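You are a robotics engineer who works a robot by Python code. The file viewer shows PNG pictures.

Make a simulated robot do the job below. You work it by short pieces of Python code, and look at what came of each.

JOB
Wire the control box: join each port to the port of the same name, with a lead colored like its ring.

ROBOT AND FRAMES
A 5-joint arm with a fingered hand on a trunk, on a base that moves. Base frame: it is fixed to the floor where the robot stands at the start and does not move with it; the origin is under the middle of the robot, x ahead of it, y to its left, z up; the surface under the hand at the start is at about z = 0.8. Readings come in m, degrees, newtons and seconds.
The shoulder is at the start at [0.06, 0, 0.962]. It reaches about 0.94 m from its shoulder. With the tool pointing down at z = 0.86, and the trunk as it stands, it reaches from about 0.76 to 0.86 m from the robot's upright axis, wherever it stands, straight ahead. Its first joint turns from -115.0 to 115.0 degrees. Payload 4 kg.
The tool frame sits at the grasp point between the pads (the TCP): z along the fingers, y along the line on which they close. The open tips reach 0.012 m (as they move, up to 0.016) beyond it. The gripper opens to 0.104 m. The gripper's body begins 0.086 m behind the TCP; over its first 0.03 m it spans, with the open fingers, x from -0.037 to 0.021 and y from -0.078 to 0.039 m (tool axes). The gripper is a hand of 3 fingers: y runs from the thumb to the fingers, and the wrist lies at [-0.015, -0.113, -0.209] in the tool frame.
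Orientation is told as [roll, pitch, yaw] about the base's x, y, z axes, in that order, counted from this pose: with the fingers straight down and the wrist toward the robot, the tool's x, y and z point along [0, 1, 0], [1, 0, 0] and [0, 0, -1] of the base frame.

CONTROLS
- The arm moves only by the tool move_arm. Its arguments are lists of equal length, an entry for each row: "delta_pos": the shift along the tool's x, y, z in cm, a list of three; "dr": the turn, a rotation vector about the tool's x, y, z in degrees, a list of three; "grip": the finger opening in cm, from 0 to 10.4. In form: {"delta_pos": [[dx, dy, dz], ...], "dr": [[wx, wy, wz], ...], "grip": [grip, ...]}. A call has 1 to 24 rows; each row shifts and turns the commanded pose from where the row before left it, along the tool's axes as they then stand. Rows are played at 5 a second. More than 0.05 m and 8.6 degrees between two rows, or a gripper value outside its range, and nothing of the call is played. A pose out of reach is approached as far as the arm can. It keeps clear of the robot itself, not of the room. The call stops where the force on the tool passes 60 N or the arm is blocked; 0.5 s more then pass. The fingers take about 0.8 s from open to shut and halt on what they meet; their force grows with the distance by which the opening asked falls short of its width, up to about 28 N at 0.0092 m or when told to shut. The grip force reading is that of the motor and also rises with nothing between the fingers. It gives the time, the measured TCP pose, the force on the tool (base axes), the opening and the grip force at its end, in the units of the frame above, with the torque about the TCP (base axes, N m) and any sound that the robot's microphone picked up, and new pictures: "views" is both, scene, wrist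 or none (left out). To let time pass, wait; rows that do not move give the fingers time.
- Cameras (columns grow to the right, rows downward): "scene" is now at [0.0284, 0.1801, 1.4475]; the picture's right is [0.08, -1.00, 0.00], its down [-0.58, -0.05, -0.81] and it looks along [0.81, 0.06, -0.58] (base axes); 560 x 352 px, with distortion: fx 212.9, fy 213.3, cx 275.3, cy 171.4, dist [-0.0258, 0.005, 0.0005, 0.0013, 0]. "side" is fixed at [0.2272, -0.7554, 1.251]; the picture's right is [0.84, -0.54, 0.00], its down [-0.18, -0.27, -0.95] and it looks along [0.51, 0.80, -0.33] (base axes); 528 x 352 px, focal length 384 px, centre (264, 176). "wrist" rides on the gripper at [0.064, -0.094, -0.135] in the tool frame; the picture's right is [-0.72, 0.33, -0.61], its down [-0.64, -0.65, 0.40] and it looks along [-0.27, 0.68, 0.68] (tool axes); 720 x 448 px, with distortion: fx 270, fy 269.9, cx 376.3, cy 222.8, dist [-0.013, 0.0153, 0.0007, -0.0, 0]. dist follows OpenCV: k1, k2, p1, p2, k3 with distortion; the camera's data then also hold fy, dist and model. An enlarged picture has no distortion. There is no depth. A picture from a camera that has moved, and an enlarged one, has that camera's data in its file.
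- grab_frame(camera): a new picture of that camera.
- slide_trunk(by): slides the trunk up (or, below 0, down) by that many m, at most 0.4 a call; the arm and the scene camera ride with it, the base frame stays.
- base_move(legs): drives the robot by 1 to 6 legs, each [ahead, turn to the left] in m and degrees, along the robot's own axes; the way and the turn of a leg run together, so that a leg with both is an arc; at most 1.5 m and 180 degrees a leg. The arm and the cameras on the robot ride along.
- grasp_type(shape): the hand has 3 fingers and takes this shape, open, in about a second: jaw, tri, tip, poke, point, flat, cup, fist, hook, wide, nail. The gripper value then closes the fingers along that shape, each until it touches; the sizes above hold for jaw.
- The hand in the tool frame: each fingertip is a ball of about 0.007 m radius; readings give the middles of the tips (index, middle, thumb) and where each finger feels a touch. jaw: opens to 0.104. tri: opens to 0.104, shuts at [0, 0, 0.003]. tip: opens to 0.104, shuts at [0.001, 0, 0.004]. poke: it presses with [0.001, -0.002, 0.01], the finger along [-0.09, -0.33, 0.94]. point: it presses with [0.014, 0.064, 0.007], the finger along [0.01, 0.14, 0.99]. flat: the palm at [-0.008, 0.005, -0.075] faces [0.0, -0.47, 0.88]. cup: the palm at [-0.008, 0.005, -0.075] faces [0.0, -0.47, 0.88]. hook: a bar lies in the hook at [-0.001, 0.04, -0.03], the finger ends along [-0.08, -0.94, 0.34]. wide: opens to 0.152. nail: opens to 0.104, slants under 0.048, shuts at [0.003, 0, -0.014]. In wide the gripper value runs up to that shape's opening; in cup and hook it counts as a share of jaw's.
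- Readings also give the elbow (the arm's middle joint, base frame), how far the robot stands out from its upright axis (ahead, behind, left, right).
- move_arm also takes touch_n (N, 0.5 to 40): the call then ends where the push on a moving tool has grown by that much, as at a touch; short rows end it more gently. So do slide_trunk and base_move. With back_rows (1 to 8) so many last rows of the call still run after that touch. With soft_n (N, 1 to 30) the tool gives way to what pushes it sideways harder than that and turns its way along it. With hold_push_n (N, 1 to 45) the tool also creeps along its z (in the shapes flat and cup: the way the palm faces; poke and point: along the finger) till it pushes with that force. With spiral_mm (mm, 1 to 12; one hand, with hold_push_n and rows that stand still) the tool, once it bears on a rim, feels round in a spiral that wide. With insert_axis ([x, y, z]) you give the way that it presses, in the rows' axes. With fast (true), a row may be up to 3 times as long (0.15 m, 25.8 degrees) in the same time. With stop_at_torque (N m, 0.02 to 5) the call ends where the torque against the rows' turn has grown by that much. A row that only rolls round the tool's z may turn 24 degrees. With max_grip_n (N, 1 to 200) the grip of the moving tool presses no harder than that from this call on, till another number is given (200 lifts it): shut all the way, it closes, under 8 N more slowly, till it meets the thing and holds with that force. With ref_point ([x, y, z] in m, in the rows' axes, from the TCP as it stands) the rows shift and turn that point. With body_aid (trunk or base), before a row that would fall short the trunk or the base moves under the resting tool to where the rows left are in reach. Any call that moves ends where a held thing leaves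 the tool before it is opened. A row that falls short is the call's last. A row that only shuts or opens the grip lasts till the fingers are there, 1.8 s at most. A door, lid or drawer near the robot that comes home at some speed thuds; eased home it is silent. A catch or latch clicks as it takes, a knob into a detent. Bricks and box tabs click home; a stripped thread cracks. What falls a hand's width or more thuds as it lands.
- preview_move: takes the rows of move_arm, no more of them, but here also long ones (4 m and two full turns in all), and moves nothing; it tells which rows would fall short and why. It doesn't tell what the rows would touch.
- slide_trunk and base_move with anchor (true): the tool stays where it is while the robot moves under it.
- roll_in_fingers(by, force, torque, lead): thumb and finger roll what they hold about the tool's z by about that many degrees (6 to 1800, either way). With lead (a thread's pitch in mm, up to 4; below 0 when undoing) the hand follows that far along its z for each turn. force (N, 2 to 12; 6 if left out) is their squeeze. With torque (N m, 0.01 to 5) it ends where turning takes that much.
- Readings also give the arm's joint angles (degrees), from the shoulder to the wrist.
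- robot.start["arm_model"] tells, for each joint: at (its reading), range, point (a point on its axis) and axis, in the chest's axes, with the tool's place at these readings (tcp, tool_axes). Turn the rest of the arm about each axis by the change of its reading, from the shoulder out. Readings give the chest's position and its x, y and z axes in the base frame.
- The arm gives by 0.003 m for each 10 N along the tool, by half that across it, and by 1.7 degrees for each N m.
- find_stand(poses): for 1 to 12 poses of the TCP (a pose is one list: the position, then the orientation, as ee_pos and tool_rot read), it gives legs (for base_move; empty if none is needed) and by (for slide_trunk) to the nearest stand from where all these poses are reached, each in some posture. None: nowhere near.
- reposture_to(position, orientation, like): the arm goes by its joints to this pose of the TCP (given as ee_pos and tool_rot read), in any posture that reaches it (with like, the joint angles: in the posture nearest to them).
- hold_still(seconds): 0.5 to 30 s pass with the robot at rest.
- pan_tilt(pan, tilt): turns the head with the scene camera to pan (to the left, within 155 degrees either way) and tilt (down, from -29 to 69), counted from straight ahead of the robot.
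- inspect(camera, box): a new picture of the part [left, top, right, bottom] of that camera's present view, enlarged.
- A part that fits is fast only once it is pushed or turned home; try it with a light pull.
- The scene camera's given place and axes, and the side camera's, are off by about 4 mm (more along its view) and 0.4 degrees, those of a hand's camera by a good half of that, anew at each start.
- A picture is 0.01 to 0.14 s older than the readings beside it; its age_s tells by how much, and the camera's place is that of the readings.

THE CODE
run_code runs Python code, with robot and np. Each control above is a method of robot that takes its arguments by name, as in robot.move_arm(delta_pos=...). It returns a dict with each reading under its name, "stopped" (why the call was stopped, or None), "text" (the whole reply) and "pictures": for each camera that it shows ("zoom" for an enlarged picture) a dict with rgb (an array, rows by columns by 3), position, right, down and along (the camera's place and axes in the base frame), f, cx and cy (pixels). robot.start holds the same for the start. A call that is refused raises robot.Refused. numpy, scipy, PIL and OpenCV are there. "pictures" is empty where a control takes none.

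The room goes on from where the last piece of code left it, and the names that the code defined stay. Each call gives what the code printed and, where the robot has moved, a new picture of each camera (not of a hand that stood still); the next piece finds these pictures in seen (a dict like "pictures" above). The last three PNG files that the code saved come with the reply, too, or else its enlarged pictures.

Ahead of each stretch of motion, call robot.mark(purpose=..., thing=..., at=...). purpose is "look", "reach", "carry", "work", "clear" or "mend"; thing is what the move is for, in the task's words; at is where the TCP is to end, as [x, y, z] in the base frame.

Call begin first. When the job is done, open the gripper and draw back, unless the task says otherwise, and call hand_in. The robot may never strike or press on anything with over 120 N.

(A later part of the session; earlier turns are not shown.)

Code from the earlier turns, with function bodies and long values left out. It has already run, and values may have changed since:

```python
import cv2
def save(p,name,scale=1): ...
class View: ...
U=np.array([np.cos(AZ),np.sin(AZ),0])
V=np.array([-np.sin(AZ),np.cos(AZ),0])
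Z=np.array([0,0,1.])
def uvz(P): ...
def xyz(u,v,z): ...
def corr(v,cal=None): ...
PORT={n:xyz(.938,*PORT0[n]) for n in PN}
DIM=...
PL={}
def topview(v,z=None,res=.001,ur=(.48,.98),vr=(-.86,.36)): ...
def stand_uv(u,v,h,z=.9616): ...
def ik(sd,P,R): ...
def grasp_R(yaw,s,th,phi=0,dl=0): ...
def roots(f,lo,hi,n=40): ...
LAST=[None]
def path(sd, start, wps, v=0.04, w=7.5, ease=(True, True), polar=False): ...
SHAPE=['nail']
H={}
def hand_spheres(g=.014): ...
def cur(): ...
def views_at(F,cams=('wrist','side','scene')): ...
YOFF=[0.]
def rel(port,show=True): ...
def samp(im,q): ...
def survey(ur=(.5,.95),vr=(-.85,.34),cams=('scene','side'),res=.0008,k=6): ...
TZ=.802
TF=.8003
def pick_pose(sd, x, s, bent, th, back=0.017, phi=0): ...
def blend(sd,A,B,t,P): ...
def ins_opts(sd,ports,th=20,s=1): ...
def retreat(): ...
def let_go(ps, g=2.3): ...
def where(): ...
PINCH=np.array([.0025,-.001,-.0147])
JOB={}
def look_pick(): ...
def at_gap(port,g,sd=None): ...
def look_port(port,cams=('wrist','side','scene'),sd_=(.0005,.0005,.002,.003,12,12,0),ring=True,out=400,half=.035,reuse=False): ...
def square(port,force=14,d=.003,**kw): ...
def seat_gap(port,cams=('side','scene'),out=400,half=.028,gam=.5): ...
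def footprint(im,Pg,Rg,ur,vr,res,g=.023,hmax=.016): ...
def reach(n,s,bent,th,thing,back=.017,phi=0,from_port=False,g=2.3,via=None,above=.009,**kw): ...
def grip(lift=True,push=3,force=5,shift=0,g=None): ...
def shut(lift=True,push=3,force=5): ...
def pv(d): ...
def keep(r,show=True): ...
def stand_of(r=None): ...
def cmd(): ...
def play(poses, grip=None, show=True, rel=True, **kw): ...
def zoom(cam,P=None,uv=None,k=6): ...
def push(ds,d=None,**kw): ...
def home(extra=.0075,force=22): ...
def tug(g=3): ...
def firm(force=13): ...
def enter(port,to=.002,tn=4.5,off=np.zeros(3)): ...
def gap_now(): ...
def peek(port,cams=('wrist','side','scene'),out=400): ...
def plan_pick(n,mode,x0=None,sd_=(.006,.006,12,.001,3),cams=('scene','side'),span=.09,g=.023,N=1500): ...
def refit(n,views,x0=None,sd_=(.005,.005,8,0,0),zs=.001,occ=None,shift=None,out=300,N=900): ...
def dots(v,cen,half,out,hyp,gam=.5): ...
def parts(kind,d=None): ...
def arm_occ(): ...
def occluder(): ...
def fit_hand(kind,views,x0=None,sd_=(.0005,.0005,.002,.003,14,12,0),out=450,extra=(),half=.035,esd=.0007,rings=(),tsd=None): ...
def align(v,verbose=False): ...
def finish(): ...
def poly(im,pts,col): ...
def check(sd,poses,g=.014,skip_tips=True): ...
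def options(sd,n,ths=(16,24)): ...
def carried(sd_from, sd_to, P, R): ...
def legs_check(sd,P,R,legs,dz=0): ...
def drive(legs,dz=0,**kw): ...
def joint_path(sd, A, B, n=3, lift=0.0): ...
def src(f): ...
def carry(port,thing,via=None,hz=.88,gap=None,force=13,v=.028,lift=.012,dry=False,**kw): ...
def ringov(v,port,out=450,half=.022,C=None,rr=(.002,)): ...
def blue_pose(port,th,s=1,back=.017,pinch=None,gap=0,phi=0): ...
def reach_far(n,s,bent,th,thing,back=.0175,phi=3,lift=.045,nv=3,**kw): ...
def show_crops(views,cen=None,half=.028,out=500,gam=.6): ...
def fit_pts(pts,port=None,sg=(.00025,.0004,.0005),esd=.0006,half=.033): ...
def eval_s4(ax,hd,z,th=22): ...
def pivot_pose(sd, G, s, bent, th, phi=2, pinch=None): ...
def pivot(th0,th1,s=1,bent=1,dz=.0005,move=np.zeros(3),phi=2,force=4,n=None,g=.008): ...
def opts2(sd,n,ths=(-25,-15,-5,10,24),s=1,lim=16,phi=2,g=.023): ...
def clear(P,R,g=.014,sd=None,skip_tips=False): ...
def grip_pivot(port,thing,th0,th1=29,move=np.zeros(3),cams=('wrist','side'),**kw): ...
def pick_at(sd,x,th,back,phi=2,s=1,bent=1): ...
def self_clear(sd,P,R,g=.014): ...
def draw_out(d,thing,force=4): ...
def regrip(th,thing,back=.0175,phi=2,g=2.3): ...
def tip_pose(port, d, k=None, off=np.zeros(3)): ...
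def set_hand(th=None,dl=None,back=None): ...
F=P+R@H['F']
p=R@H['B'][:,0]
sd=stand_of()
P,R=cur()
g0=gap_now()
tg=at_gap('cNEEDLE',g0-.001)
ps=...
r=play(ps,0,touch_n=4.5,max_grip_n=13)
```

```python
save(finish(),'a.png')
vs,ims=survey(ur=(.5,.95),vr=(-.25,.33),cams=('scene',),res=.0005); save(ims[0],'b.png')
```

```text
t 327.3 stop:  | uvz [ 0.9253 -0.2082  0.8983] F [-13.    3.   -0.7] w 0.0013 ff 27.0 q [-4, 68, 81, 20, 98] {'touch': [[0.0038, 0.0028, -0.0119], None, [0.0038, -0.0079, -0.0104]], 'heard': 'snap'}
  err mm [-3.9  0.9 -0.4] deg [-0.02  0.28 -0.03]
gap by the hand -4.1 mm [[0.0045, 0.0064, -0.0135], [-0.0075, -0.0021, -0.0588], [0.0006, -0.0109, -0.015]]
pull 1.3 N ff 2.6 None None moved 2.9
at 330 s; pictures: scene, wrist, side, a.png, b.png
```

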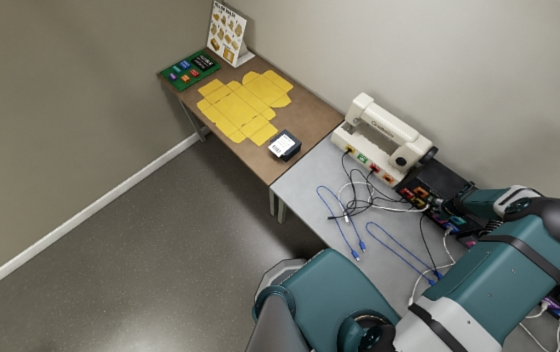

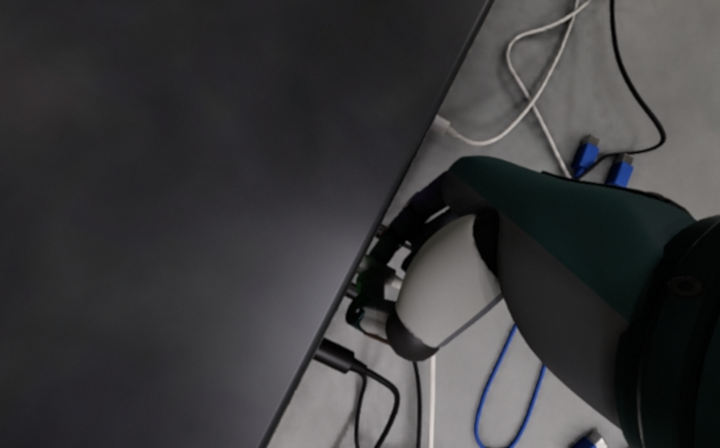

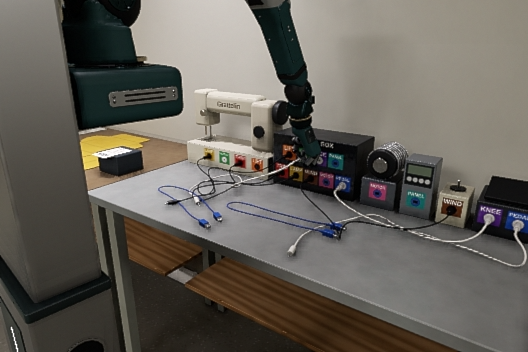

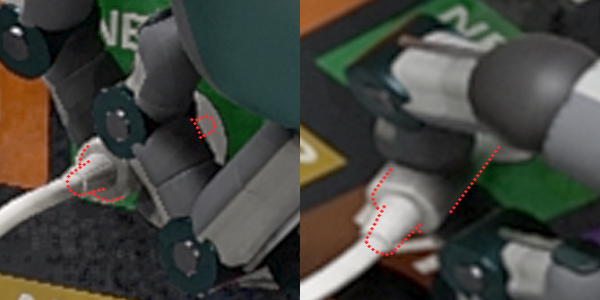

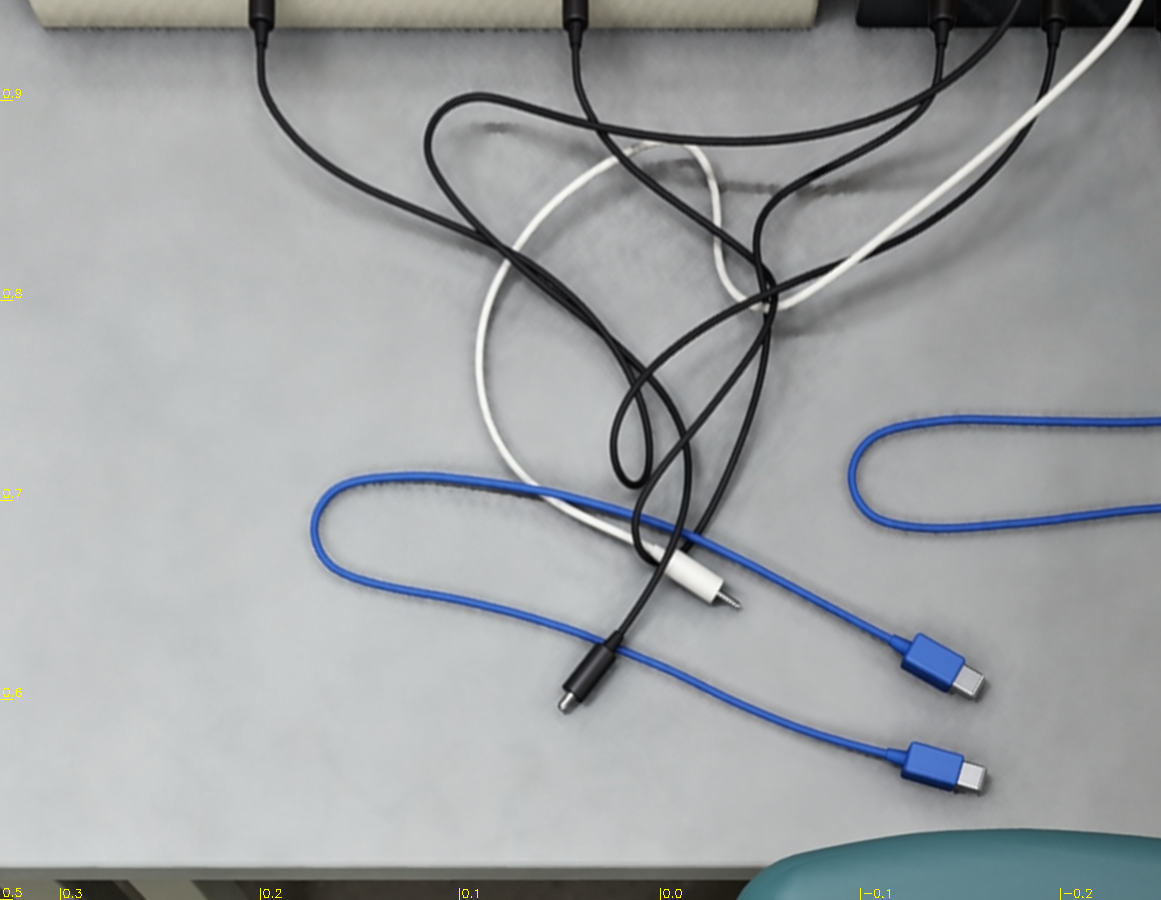

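```python
G=xyz(.635,.01,TZ+.005); pv_=[corr(zoom(c,G,k=6)) for c in ('scene','side')]; JOB['pv']=pv_
im=[refit(n,pv_,x0=x,sd_=(.002,.002,5,0,0),out=300,zs=.0015) for n,x in (('k1b',(.603,.044,142,TZ,0)),('w1a',(.654,-.028,-123,TZ,0)))]
save(np.hstack(im),'a.png')
z=robot.inspect(camera='side',box=[185,135,300,211])['pictures']['zoom']; v=corr(View(z,'side')); k=2; im=cv2.resize(np.clip((v.rgb/255.)**.7*255,0,255).astype(np.uint8),None,fx=k,fy=k,interpolation=cv2.INTER_CUBIC)
for (u_,v_) in ((.879,-.033),(.90,.10),(.87,.115),(.80,-.055)):
    X0=xyz(u_,v_,TZ+.005); c=vs[0].c
    for zz in np.arange(.81,.9,.02):
        X=X0+(c-X0)*(zz-X0[2])/(c[2]-X0[2]); q=(v.proj(X)+.5)*k-.5; cv2.circle(im,tuple(q.astype(int)),2,(255,0,0),-1); cv2.putText(im,'%d'%round(zz*100),(int(q[0])+4,int(q[1])+3),0,.35,(255,0,0))
save(im,'b.png')
sd=stand_of(); opts2(sd,'k1b',ths=(-20,-14,-8)); opts2(sd,'w1a',ths=(-10,5,15,24,32,40),lim=25)
```

```text
k1b [  0.6015   0.0448 140.4942   0.8018  -5.0124] [('scene', 107, 0.73), ('side', 163, 0.93)] moved [-1.5  0.8]
w1a [   0.6537   -0.0279 -120.4476    0.8021   -4.9994] [('scene', 117, 0.84), ('side', 114, 0.48)] moved [-0.3  0.1]
  k1b s+1 bent+1 [th-20 dl12 mg27 body0.07 cl0.010] [th-14 dl5 mg27 body0.08 cl0.011] [th-8 dl-4 mg27 body0.08 cl0.011]
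  w1a s+1 bent-1 [th40 dl21 mg25 body0.16 cl0.002]
at 330 s; pictures: a.png, b.png
```

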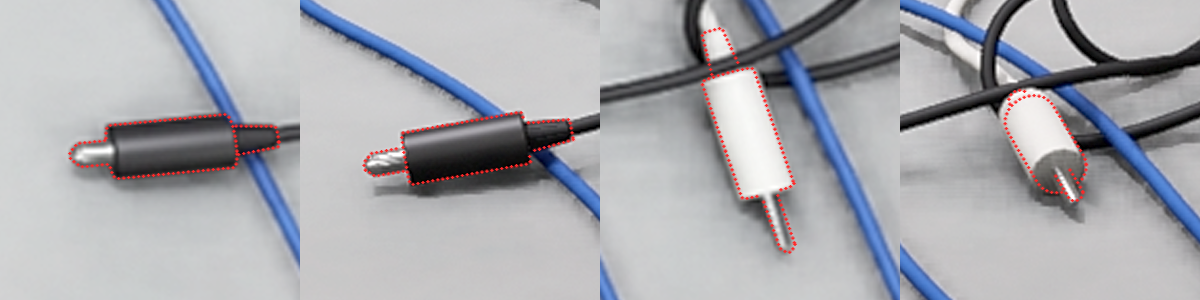

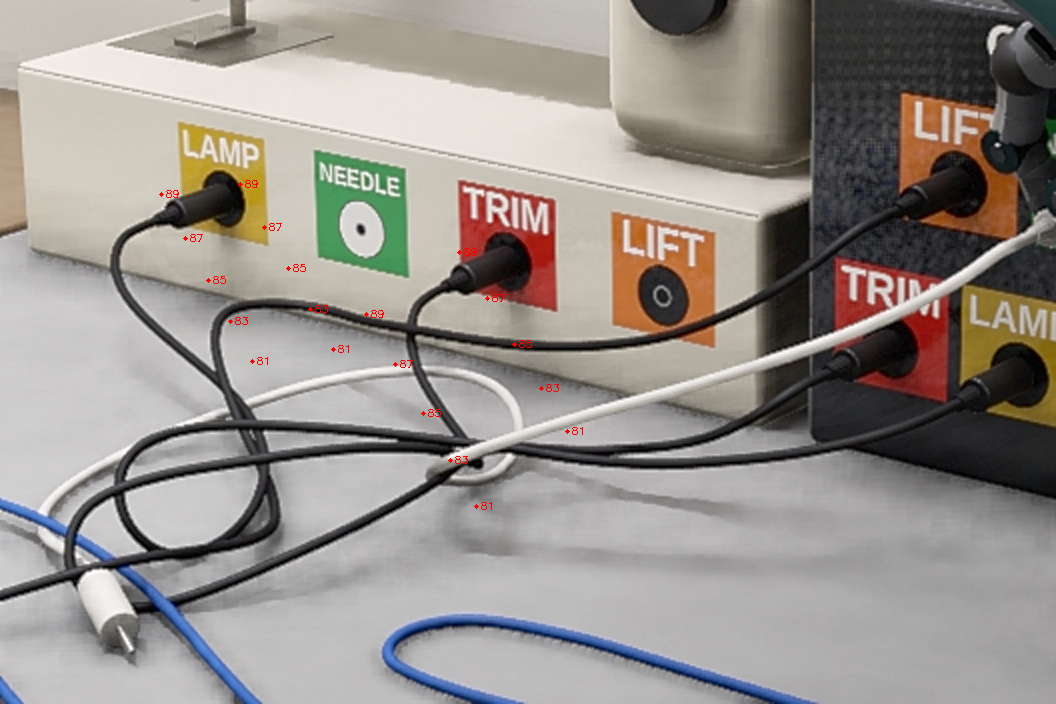

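```python
PL['k1b'][4]=0
sd=stand_of(); Pg,Rg,dl=pick_pose(sd,PL['k1b'],1,1,-12,.0165,2); print(dl); top=(Pg+.04*Z,Rg); A=retreat()[-1]
via=[blend(sd,A,top,.3,xyz(.79,-.17,.945)),blend(sd,A,top,.7,xyz(.675,-.03,.915))]
save(reach('k1b',1,1,-12,'other end of the black LIFT lead',back=.0165,phi=2,from_port=True,via=via,w=8.2,g=2.2),'a.png')
```

```text
2.0113637168532392
rows 24 margin 16 clear (0.0158, 'cbox', 'thumb4') at row 0 body 0.068 end q [-45.  76. 121. -54. -20.]
t 335.8 stop:  | uvz [0.619  0.0312 0.8043] F [ 0.2  0.1 -0.3] w 0.0227 ff 0.1 q [-45, 76, 122, -54, -20] {}
k1b [  0.6005   0.0452 141.6119   0.8021  -4.5201] [('wrist', 130, 0.82)] moved [-1.   0.4]
to go mm [-0.8  0.8 -9.4] dl 1 turn 0.3
at 336 s; pictures: scene, wrist, side, a.png
```

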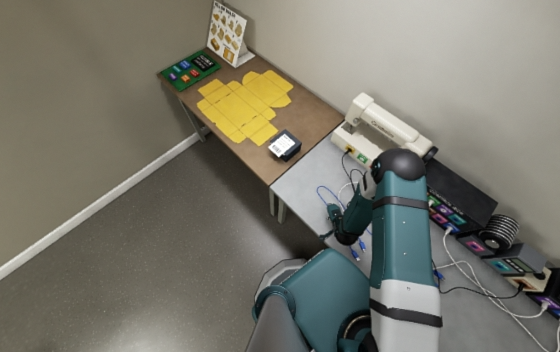

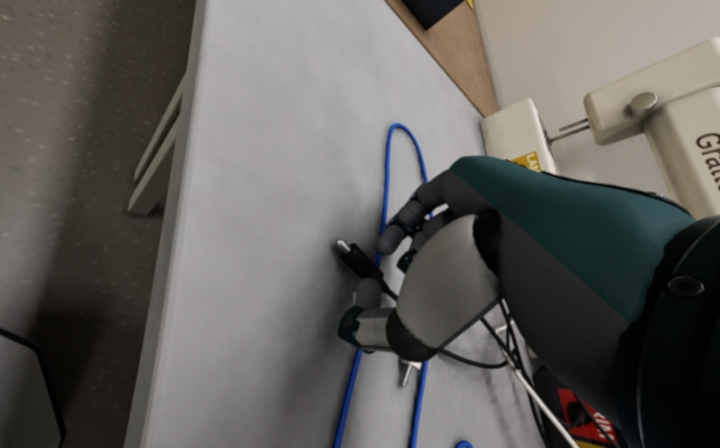

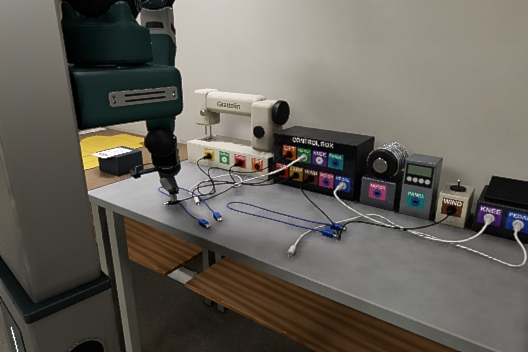

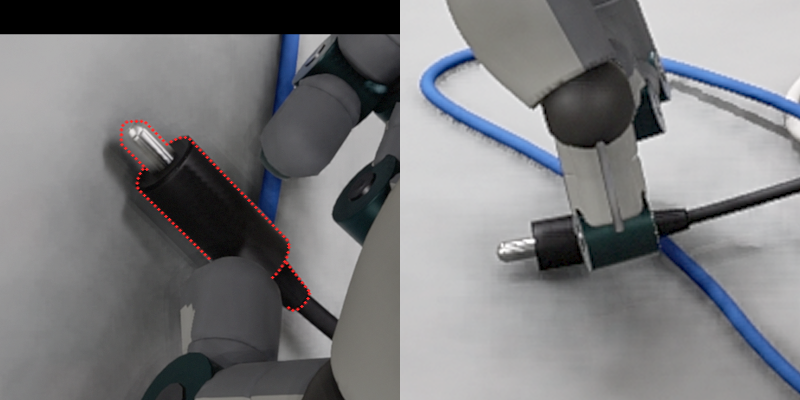

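```python
ur,vr=(.57,.67),(-.015,.085); sd=stand_of(); out=[]
for back,g,th in ((.0165,.022,-12),(.0155,.017,-16)):
    t=topview(pv_[0],TF+.002,.0002,ur,vr); o=pick_pose(sd,PL['k1b'],1,1,th,back,2); out.append(footprint(t,o[0],o[1],ur,vr,.0002,g)); print(o[2])
save(np.hstack(out),'a.png')
```

```text
1.0497114119321942
6.558008586395413
at 336 s; pictures: a.png
```

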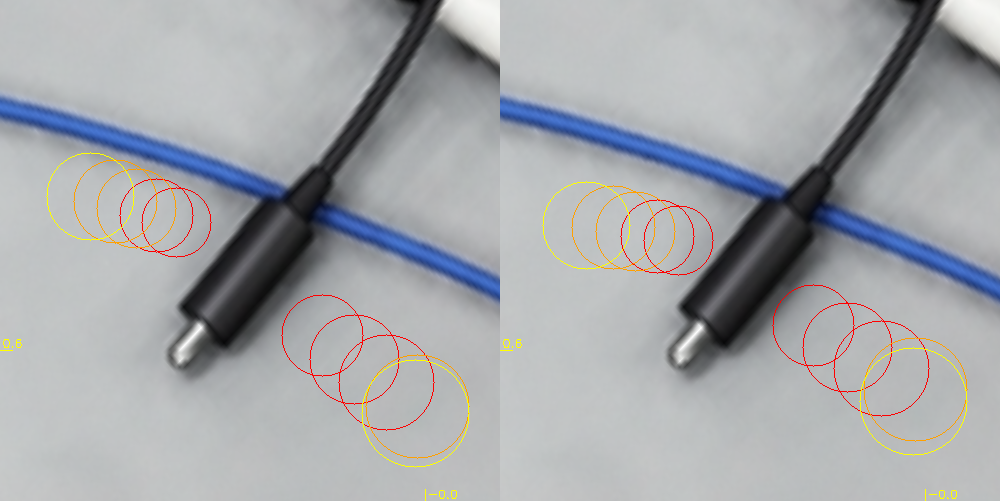

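```python
JOB['mode']=(1,1,-13,.0175,2)
save(grip_pivot('dLIFT','black lead to the device LIFT port',-13,31,move=-.014*U+.008*V),'a.png')
```

```text
down: stopped in row 6: th tips z [0.8078 0.8095] off [-0.4  0.2  0.2] [[0.0062, 0.0145, -0.0073], None, None]
t 339.1 stop:  | uvz [0.6182 0.0317 0.7948] F [-0.1 -0.4  3.5] w 0.0084 ff 4.9 q [-46, 77, 120, -55, -22] {'touch': [[0.0051, 0.0089, -0.0107], None, [0.0033, -0.0085, -0.015]]}
in hand: off [0.4 2. ] back 16.9 th -9.1 dl -1.2 roll -0.0 [('wrist', 124, 0.74)] e [-0.  0. -0.]
rows 12 margin 26 clear (0.0062, 'table', 'middle3') at row 11 body 0.058 end q [-44.  86. 121. -72.  47.]
t 342.0 stop:  | uvz [0.6006 0.0488 0.7956] F [ 0.   0.  -0.2] w 0.0076 ff 2.4 q [-44, 86, 121, -72, 46] {'touch': [[0.0022, 0.0053, -0.0141], None, [0.0032, -0.0073, -0.0135]]}
[[0.002, 0.0099, -0.0124], [-0.0086, -0.0042, -0.0539], [0.002, -0.0133, -0.0143]]
in hand: off [-0.6  2. ] back 14.7 th 28.0 dl -10.1 roll -0.0 [('wrist', 114, 0.75), ('side', 70, 0.81)] e [-1.   0.2 -1.2]
at 343 s; pictures: scene, wrist, side, a.png
```

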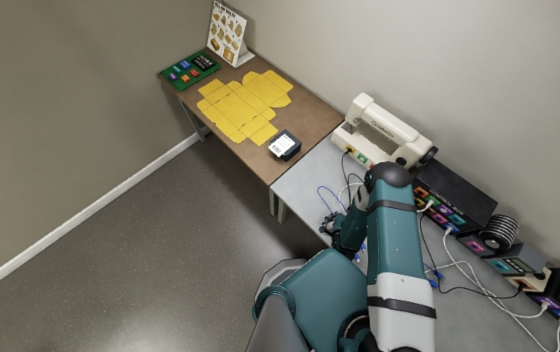

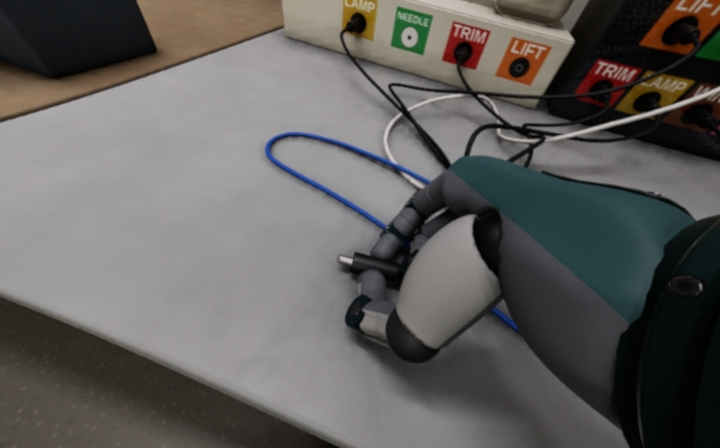

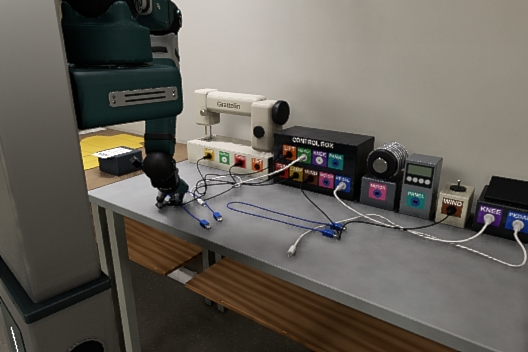

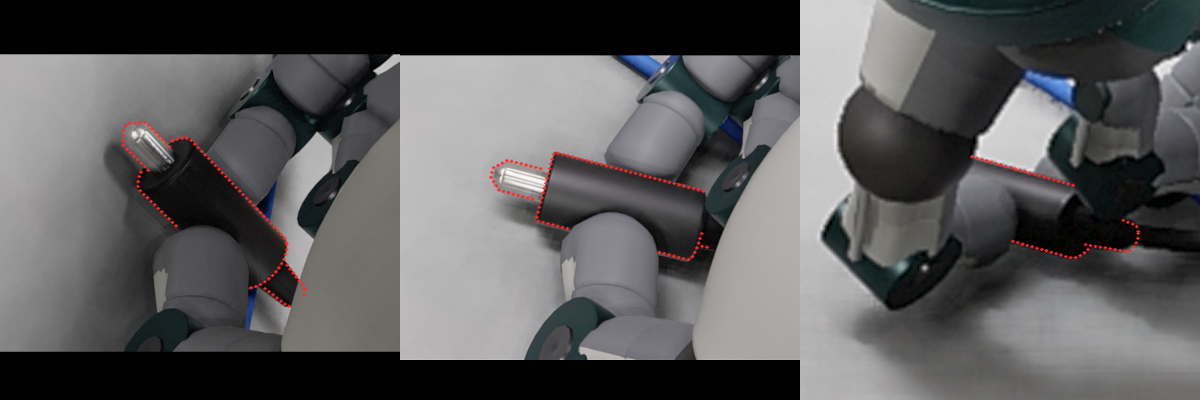

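```python
def carry(port,thing,via=None,hz=.88,gap=None,force=13,v=.028,lift=.012,dry=False,pv=(.04,.012),**kw):
    sd=stand_of(LAST[0]); P,R=cur(); H['e']=np.zeros(3); JOB['port']=port; gap=gap or DIM[H['kind']][3]+.012
    fin=at_gap(port,0); print('seated: margin %.0f'%ik(sd,*fin)['mg'],clear(*fin,.008,sd,True))
    Pi,Ri=at_gap(port,gap); Pv,Rv=at_gap(port,gap+pv[0]); Pv=Pv+pv[1]*Z; A=(P+lift*Z,R)
    if via is None: m=(P+Pv)/2; m[2]=max(hz,m[2]); via=[m]
    fr=[m[1] if isinstance(m,tuple) else (i+1)/(len(via)+1) for i,m in enumerate(via)]; via=[m[0] if isinstance(m,tuple) else m for m in via]
    ps=path(sd,(P,R),([A] if lift else [])+[blend(sd,A,(Pv,Rv),t,np.array(m)) for t,m in zip(fr,via)]+[(Pv,Rv),(Pi,Ri)],v=v); mg,cl=check(sd,ps,.008)
    if dry: return ps
    assert mg>1 and cl>.003
    robot.mark(purpose='carry',thing=thing,at=Pi.round(3).tolist())
    r=play(ps,0,max_grip_n=force)
    return look_port(port,**kw)
set_hand(20,-3)
via=[(xyz(.635,.045,.865),.15),(xyz(.73,.02,.915),.55),(xyz(.83,-.015,.905),.92)]
save(carry('dLIFT','black lead to the device LIFT port',via=via,gap=.021,pv=(.012,.03),sd_=(.0005,.0005,.002,.002,12,10,0)),'a.png')
save(robot.inspect(camera='side',box=[120,110,330,250])['pictures']['zoom']['rgb'],'b.png')
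```

```text
seated: margin 53 (0.0082, 'sewbed', 'thumb4')
rows 19 margin 18 clear (0.0177, 'table', 'middle3') at row 0 body 0.052 end q [-23.  77.  78.  11. 119.]
t 346.9 stop:  | uvz [ 0.9035 -0.0227  0.8333] F [ 0.4 -0.7  0.2] w 0.0062 ff 5.6 q [-23, 77, 78, 11, 119] {'touch': [[0.0036, 0.0055, -0.0134], None, [0.0036, -0.0085, -0.0143]]}
ring off by mm [ 0.3 -0.3] quality 1.00; in hand: off [-0.4  0.3] back 14.4 th 27.3 dl -5.9 roll -0.0 [('wrist', 122, 0.71), ('side', 28, 0.64), ('scene', 38, 0.74)] e [ 0.1  0.5 -0.6]
tip-port uvz mm [-11.5   4.3  -2.6] face gap 20.9 yaw 7.2 pitch -3.4
at 347 s; pictures: scene, wrist, side, a.png, b.png
```

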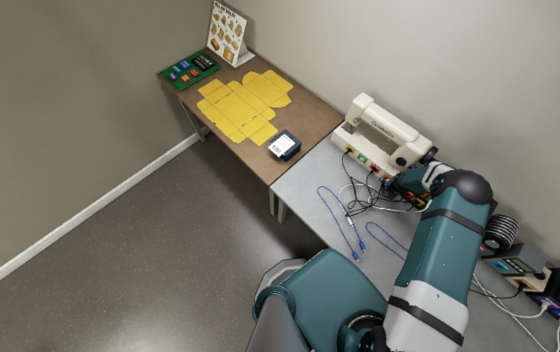

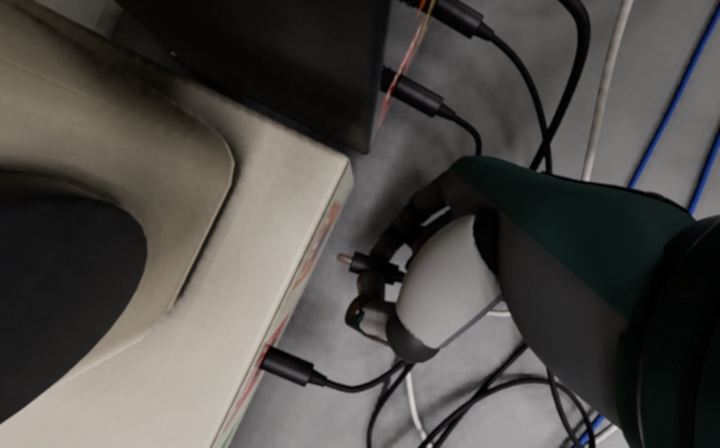

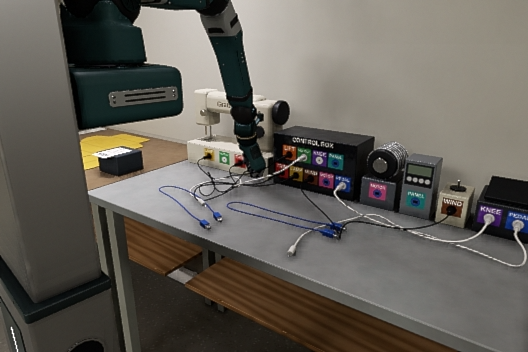

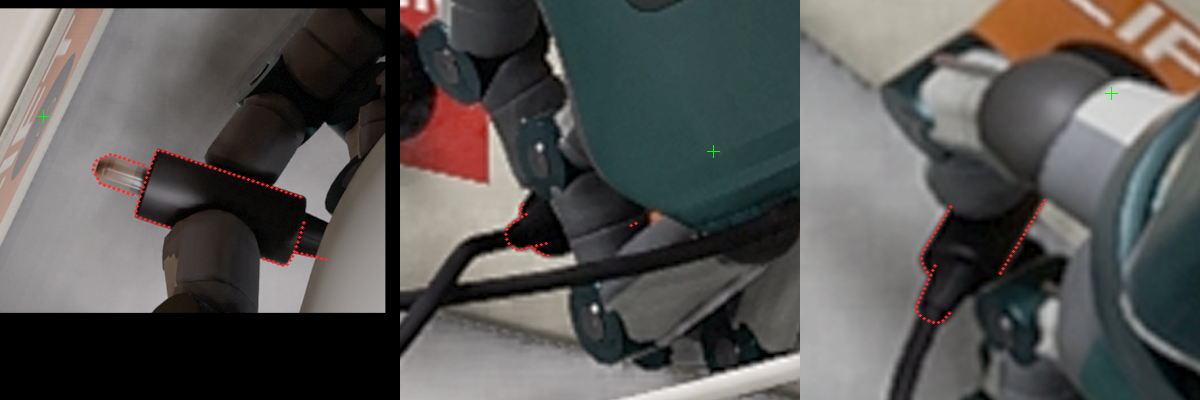

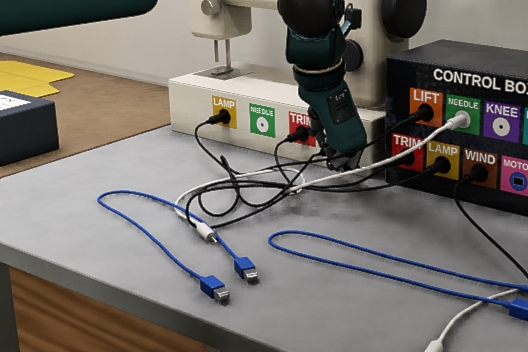

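```python
sd=stand_of(); print(clear(*at_gap('dLIFT',0),.008,sd,True),clear(*at_gap('dLIFT',-.004),.008,sd,True))
save(square('dLIFT',force=13,d=.005),'a.png')
```

```text
(0.0085, 'sewbed', 'thumb4') (0.0045, 'sewbed', 'thumb4')
rows 5 margin 45 clear (0.023, 'sewbed', 'thumb4') at row 4 body 0.200 end q [-23.  77.  79.   5. 127.]
t 348.2 stop:  | uvz [ 0.9114 -0.024   0.8349] F [ 0.6 -0.9  0.1] w 0.0065 ff 6.1 q [-23, 77, 80, 5, 127] {'touch': [[0.0028, 0.005, -0.0129], None, [0.0037, -0.0086, -0.0144]]}
[[0.0032, 0.009, -0.0135], [-0.0083, -0.001, -0.0582], [0.0032, -0.0136, -0.0151]]
ring off by mm [0.5 0. ] quality 1.00; in hand: off [-0.1  0.8] back 14.4 th 26.9 dl -6.7 roll -0.0 [('wrist', 120, 0.76), ('side', 13, 0.85), ('scene', 23, 0.87)] e [ 0.4  0.2 -0.5]
tip-port uvz mm [-4.9 -0.8  0.9] face gap 14.4 yaw 0.1 pitch 1.1
at 348 s; pictures: scene, wrist, side, a.png
```

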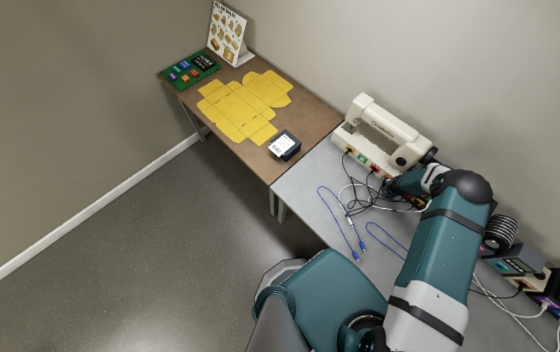

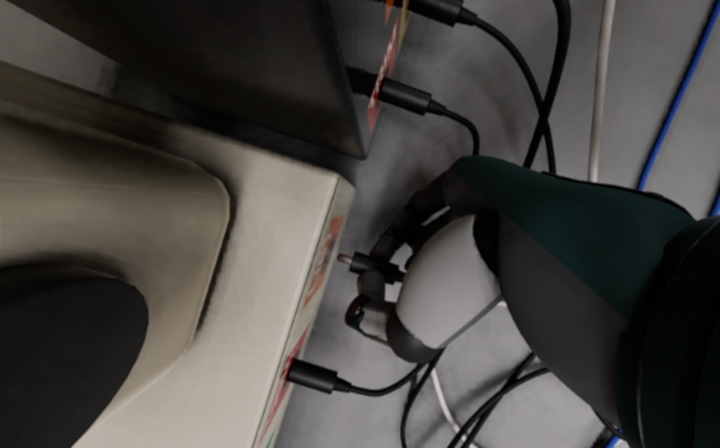

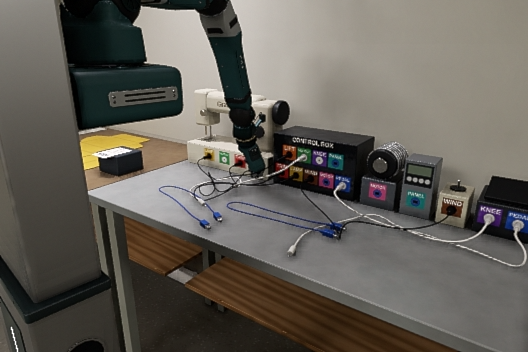

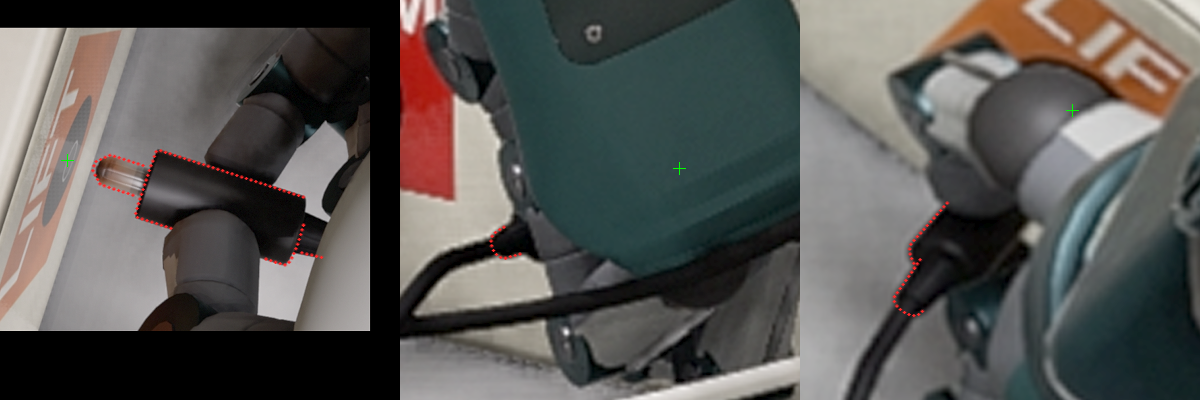

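```python
r=enter('dLIFT',off=.0003*Z); save(peek('dLIFT'),'a.png')
```

```text
t 350.4 stop: stopped in row 7: the force on the tool changed by as much as was aske | uvz [ 0.9201 -0.0236  0.8356] F [-0.6 -0.1 -0.1] w 0.0067 ff 12.2 q [-23, 78, 76, 8, 127] {'touch': [[0.0028, 0.0043, -0.0131], None, [0.0044, -0.0087, -0.0129]]}
gap by the hand 5.5 mm [[0.0041, 0.0092, -0.0139], [-0.0083, -0.001, -0.0582], [0.0032, -0.0136, -0.0151]]
at 350 s; pictures: scene, wrist, side, a.png
```

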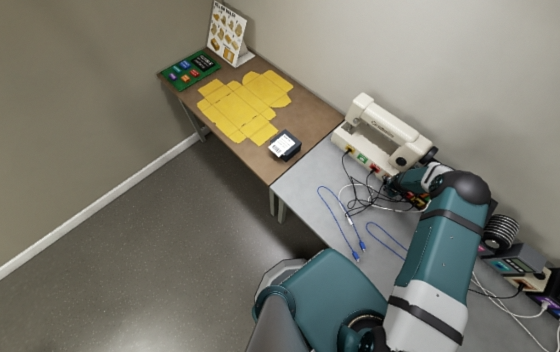

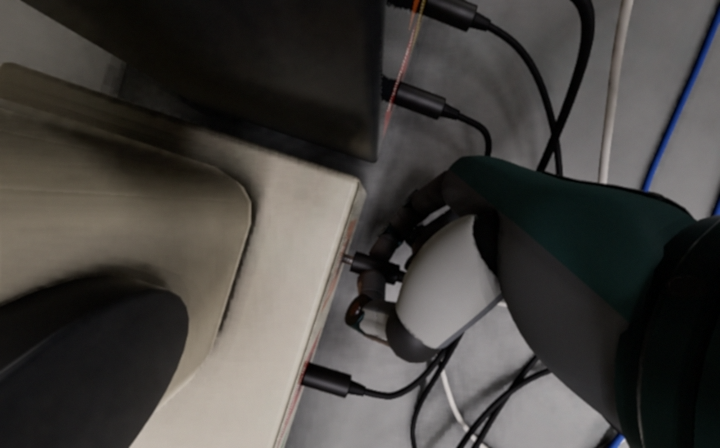

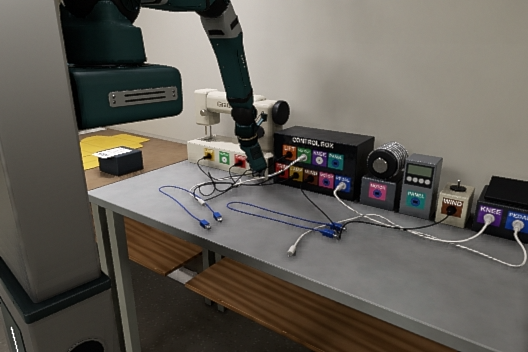

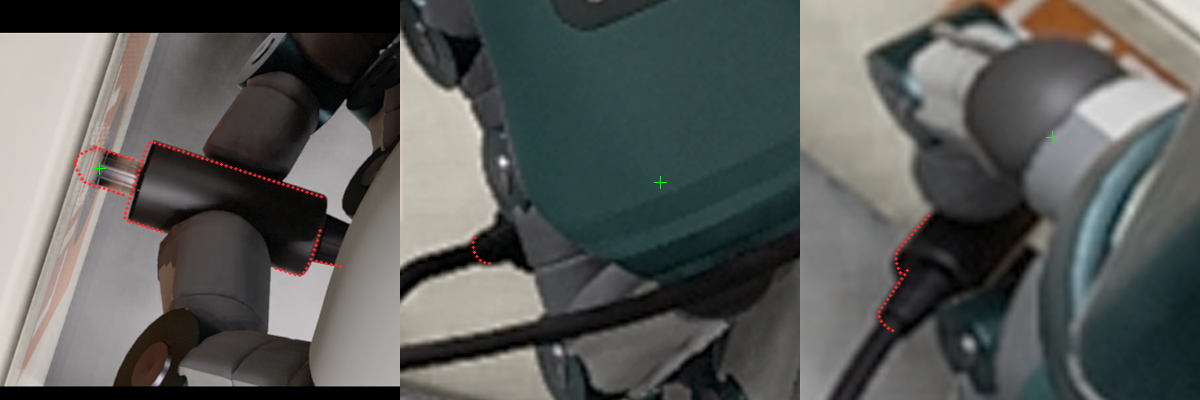

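```python
save(finish(),'a.png')
vs,ims=survey(ur=(.5,.95),vr=(-.55,.25),cams=('scene','side'),res=.0007); save(ims[0],'b.png'); save(ims[1],'c.png')
```

```text
t 352.1 stop:  | uvz [ 0.9287 -0.0236  0.8347] F [-12.7   3.9   2.2] w 0.0058 ff 26.8 q [-23, 79, 74, 10, 127] {'touch': [[0.0028, 0.005, -0.0118], None, [0.0037, -0.0076, -0.011]], 'heard': 'snap'}
  err mm [-4.9 -0.3 -0.7] deg [-0.26  0.09  0.09]
gap by the hand -3.2 mm [[0.0041, 0.0092, -0.0139], [-0.0078, -0.0022, -0.0587], [0.0009, -0.0126, -0.0145]]
pull 0.9 N ff 2.7 None None moved 1.9
at 354 s; pictures: scene, wrist, side, a.png, b.png, c.png
```

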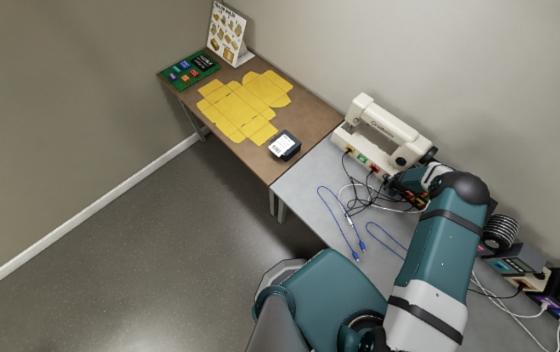

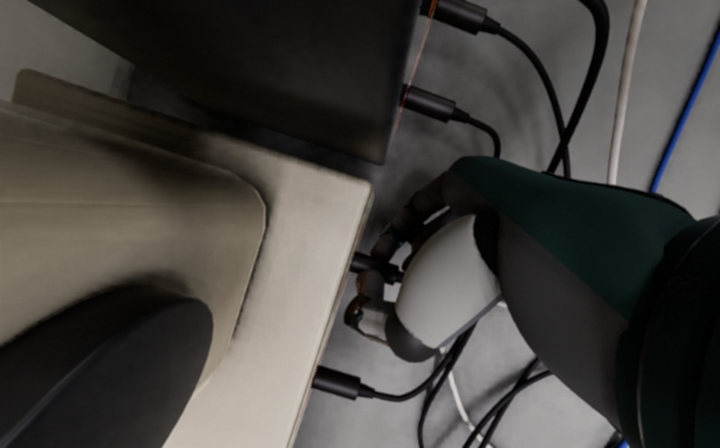

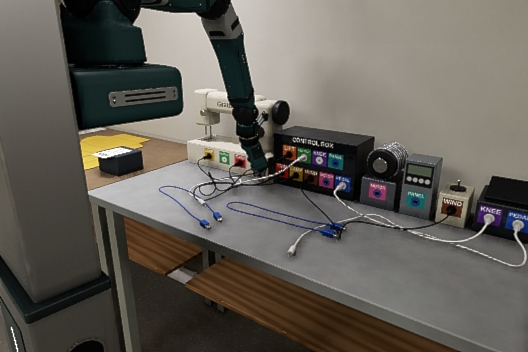

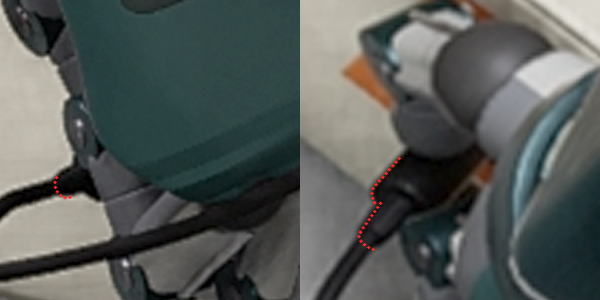

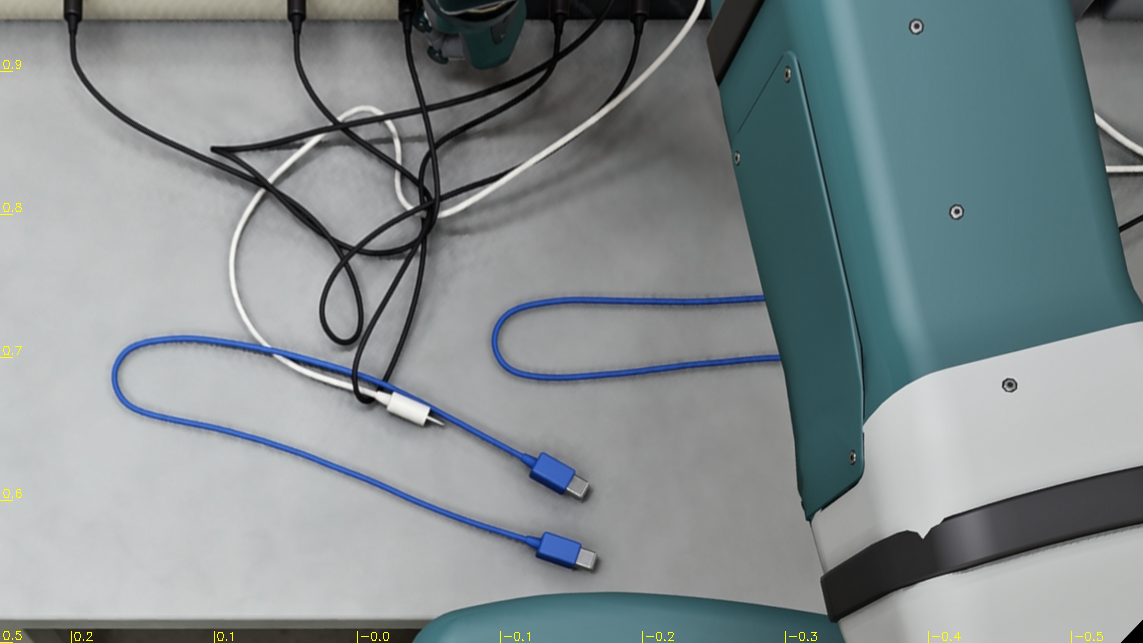

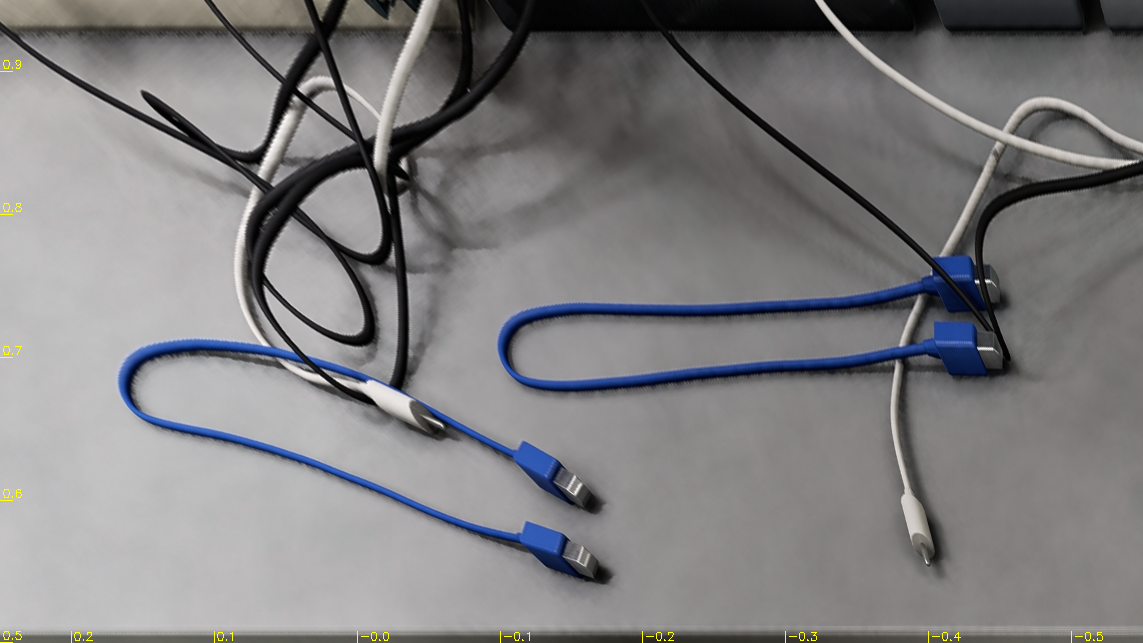

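```python
G=xyz(.665,-.03,TZ+.005); pv_=[corr(zoom(c,G,k=6)) for c in ('scene','side')]; JOB['pv']=pv_
im=refit('w1a',pv_,x0=(.657,-.048,-115,TZ,0),sd_=(.002,.002,5,0,0),out=300,zs=.004)
t=topview(pv_[0],TZ+.004,.00025,(.61,.76),(-.11,.04)); JOB['views']=pv_
save(np.hstack([t,show_crops(pv_[1:],cen=G,half=.06,out=600,gam=.8)[:600],np.vstack([im[:,:300],im[:,300:]])]),'a.png')
vs=[corr(zoom(c,xyz(.59,-.14,TZ),k=6)) for c in ('scene','side')]
im=[refit(n,vs,x0=x,sd_=(.002,.002,4,0,0),out=250,zs=.0015) for n,x in (('b1a',(.562,-.155,-105,TZ,0)),('b1b',(.613,-.149,-121,TZ,0)))]; save(np.hstack(im),'b.png')
```

```text
w1a [   0.6582   -0.048  -112.6608    0.8023   -0.8238] [('scene', 118, 0.77), ('side', 117, 0.48)] moved [ 1.2 -0. ]
Traceback (most recent call last):
  File "code183", line 4, in <module>
    save(np.hstack([t,show_crops(pv_[1:],cen=G,half=.06,out=600,gam=.8)[:600],np.vstack([im[:,:300],im[:,300:]])]),'a.png')
         ~~~~~~~~~^^^^^^^^^^^^^^^^^^^^^^^^^^^^^^^^^^^^^^^^^^^^^^^^^^^^^^^^^^^^^^^^^^^^^^^^^^^^^^^^^^^^^^^^^^^^^^^^
ValueError: all the input array dimensions except for the concatenation axis must match exactly, but along dimension 0, the array at index 0 has size 601 and the array at index 1 has size 600
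at 354 s; pictures: 1731_zoom.png, 1733_zoom.png
```

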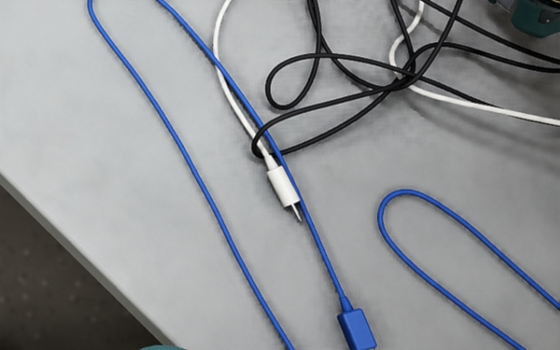

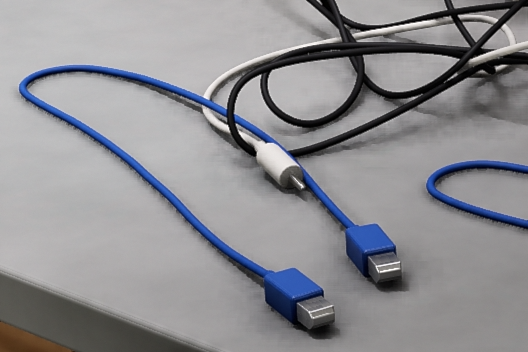

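```python
vs=[corr(zoom(c,xyz(.59,-.14,TZ),k=6)) for c in ('scene','side')]
im=[refit(n,vs,x0=x,sd_=(.002,.002,4,0,0),out=250,zs=.0015) for n,x in (('b1a',(.562,-.155,-105,TZ,0)),('b1b',(.613,-.149,-121,TZ,0)))]; save(np.hstack(im),'b.png')
NAIL=PINCH.copy(); TIP=np.array([.0005,0,.003])
def use(shape): SHAPE[0]=shape; PINCH[:]=NAIL if shape=='nail' else TIP
use('tip'); print((hand_spheres(.0156)[:30]*1e3).round(0).astype(int).tolist()); print(YOFF)
def blue_theta(sd,port,back=.016,gap=0.):
    G=PORT[port]-(back+gap)*U; f=lambda th:(lambda R:(G-R@PINCH,R))(grasp_R(0,1,th,0))
    o=[t for t in roots(lambda t:ik(sd,*f(t))['off'],5,89) if ik(sd,*f(t))['gam']>0]
    return (o[0],*f(o[0])) if o else None
for ax,hd in (((.25,.2),10),((.245,.2),40),((.235,.24),20),((.235,.24),45),((.23,.28),30)):
    for z in (1.10,1.2):
        sd=stand_uv(*ax,hd,z); o=blue_theta(sd,'cMOTOR'); o2=blue_theta(sd,'cPANEL'); p=pick_pose(sd,PL['b1b'],1,-1,-14,.016,0)
        print(ax,hd,z,'leg %.3f'%(np.hypot(.545-ax[0],max(0,.285-ax[1]))-.286),'cMOTOR',None if o is None else (round(o[0]),round(ik(sd,*o[1:])['mg']),ik(sd,*o[1:])['q'].round().tolist(),clear(*o[1:],.0156,sd,True)),'cPANEL',None if o2 is None else (round(o2[0]),round(ik(sd,*o2[1:])['mg'])),'pick dl %.0f mg %.0f'%(p[2],ik(sd,*p[:2])['mg']),ik(sd,*p[:2])['q'].round().tolist())
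use('nail')
```

```text
b1a [   0.5592   -0.1528 -110.4302    0.8018    2.7026] [('scene', 148, 0.66), ('side', 135, 0.7)] moved [-2.8  2.2]
b1b [   0.6106   -0.1472 -120.6972    0.8018    2.8568] [('scene', 137, 0.68), ('side', 127, 0.78)] moved [-2.4  1.8]
[[0, -16, 3, 8], [0, -19, -4, 9], [0, -23, -10, 10], [0, -27, -17, 10], [0, -31, -28, 11], [0, -35, -39, 11], [0, -39, -50, 11], [0, -43, -62, 13], [0, -48, -73, 15], [0, -52, -85, 17], [0, 15, 4, 7], [1, 17, -1, 8], [2, 19, -7, 8], [3, 21, -12, 9], [4, 24, -20, 9], [5, 27, -28, 9], [6, 29, -36, 10], [8, 28, -51, 10], [10, 27, -65, 10], [12, 26, -80, 10], [-9, -4, -42, 7], [-10, 1, -38, 8], [-10, 6, -35, 8], [-11, 11, -31, 9], [-12, 18, -33, 9], [-12, 26, -36, 9], [-13, 33, -38, 10], [-15, 31, -52, 10], [-16, 28, -66, 10], [-18, 26, -80, 10]]
[-0.0008]
(0.25, 0.2) 10 1.1 leg 0.021 cMOTOR (55, 60, [52.0, 66.0, 74.0, -23.0, 67.0], (0.013, 'cWIND', 'thumb3')) cPANEL (52, 58) pick dl 1 mg 15 [58.0, 58.0, 78.0, 83.0, 157.0]
(0.25, 0.2) 10 1.2 leg 0.021 cMOTOR (55, 60, [52.0, 81.0, 63.0, -27.0, 67.0], (0.013, 'cWIND', 'thumb3')) cPANEL (52, 58) pick dl 1 mg 15 [58.0, 71.0, 71.0, 77.0, 157.0]
(0.245, 0.2) 40 1.1 leg 0.026 cMOTOR (54, 29, [83.0, 71.0, 63.0, -15.0, 66.0], (0.0131, 'cWIND', 'thumb3')) cPANEL (50, 28) pick dl -0 mg 15 [89.0, 63.0, 67.0, 89.0, 157.0]
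(0.245, 0.2) 40 1.2 leg 0.026 cMOTOR (54, 29, [83.0, 86.0, 50.0, -17.0, 66.0], (0.0131, 'cWIND', 'thumb3')) cPANEL (50, 28) pick dl -0 mg 15 [89.0, 76.0, 59.0, 84.0, 157.0]
(0.235, 0.24) 20 1.1 leg 0.027 cMOTOR (51, 48, [64.0, 73.0, 56.0, -9.0, 64.0], (0.0133, 'cWIND', 'thumb3')) cPANEL (48, 37) pick dl -2 mg 15 [70.0, 66.0, 61.0, 92.0, 157.0]
(0.235, 0.24) 20 1.2 leg 0.027 cMOTOR (51, 22, [64.0, 89.0, 41.0, -10.0, 64.0], (0.0133, 'cWIND', 'thumb3')) cPANEL (48, 20) pick dl -2 mg 15 [70.0, 80.0, 52.0, 88.0, 157.0]
(0.235, 0.24) 45 1.1 leg 0.027 cMOTOR (50, 22, [90.0, 79.0, 42.0, -1.0, 63.0], (0.0134, 'cWIND', 'thumb3')) cPANEL (47, 10) pick dl -2 mg 15 [96.0, 72.0, 49.0, 98.0, 157.0]
(0.235, 0.24) 45 1.2 leg 0.027 cMOTOR (50, -2, [90.0, 103.0, 12.0, 6.0, 63.0], (0.0134, 'cWIND', 'thumb3')) cPANEL (47, -5) pick dl -2 mg 15 [96.0, 87.0, 37.0, 96.0, 157.0]
(0.23, 0.28) 30 1.1 leg 0.029 cMOTOR (47, 4, [76.0, 87.0, 25.0, 11.0, 60.0], (0.0137, 'cWIND', 'thumb3')) cPANEL (44, -11) pick dl -4 mg 11 [83.0, 78.0, 38.0, 104.0, 157.0]
(0.23, 0.28) 30 1.2 leg 0.029 cMOTOR (47, -20, [76.0, 101.0, 12.0, 9.0, 60.0], (0.0137, 'cWIND', 'thumb3')) cPANEL (44, -24) pick dl -4 mg -2 [83.0, 99.0, 12.0, 108.0, 157.0]
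at 354 s; pictures: b.png
```

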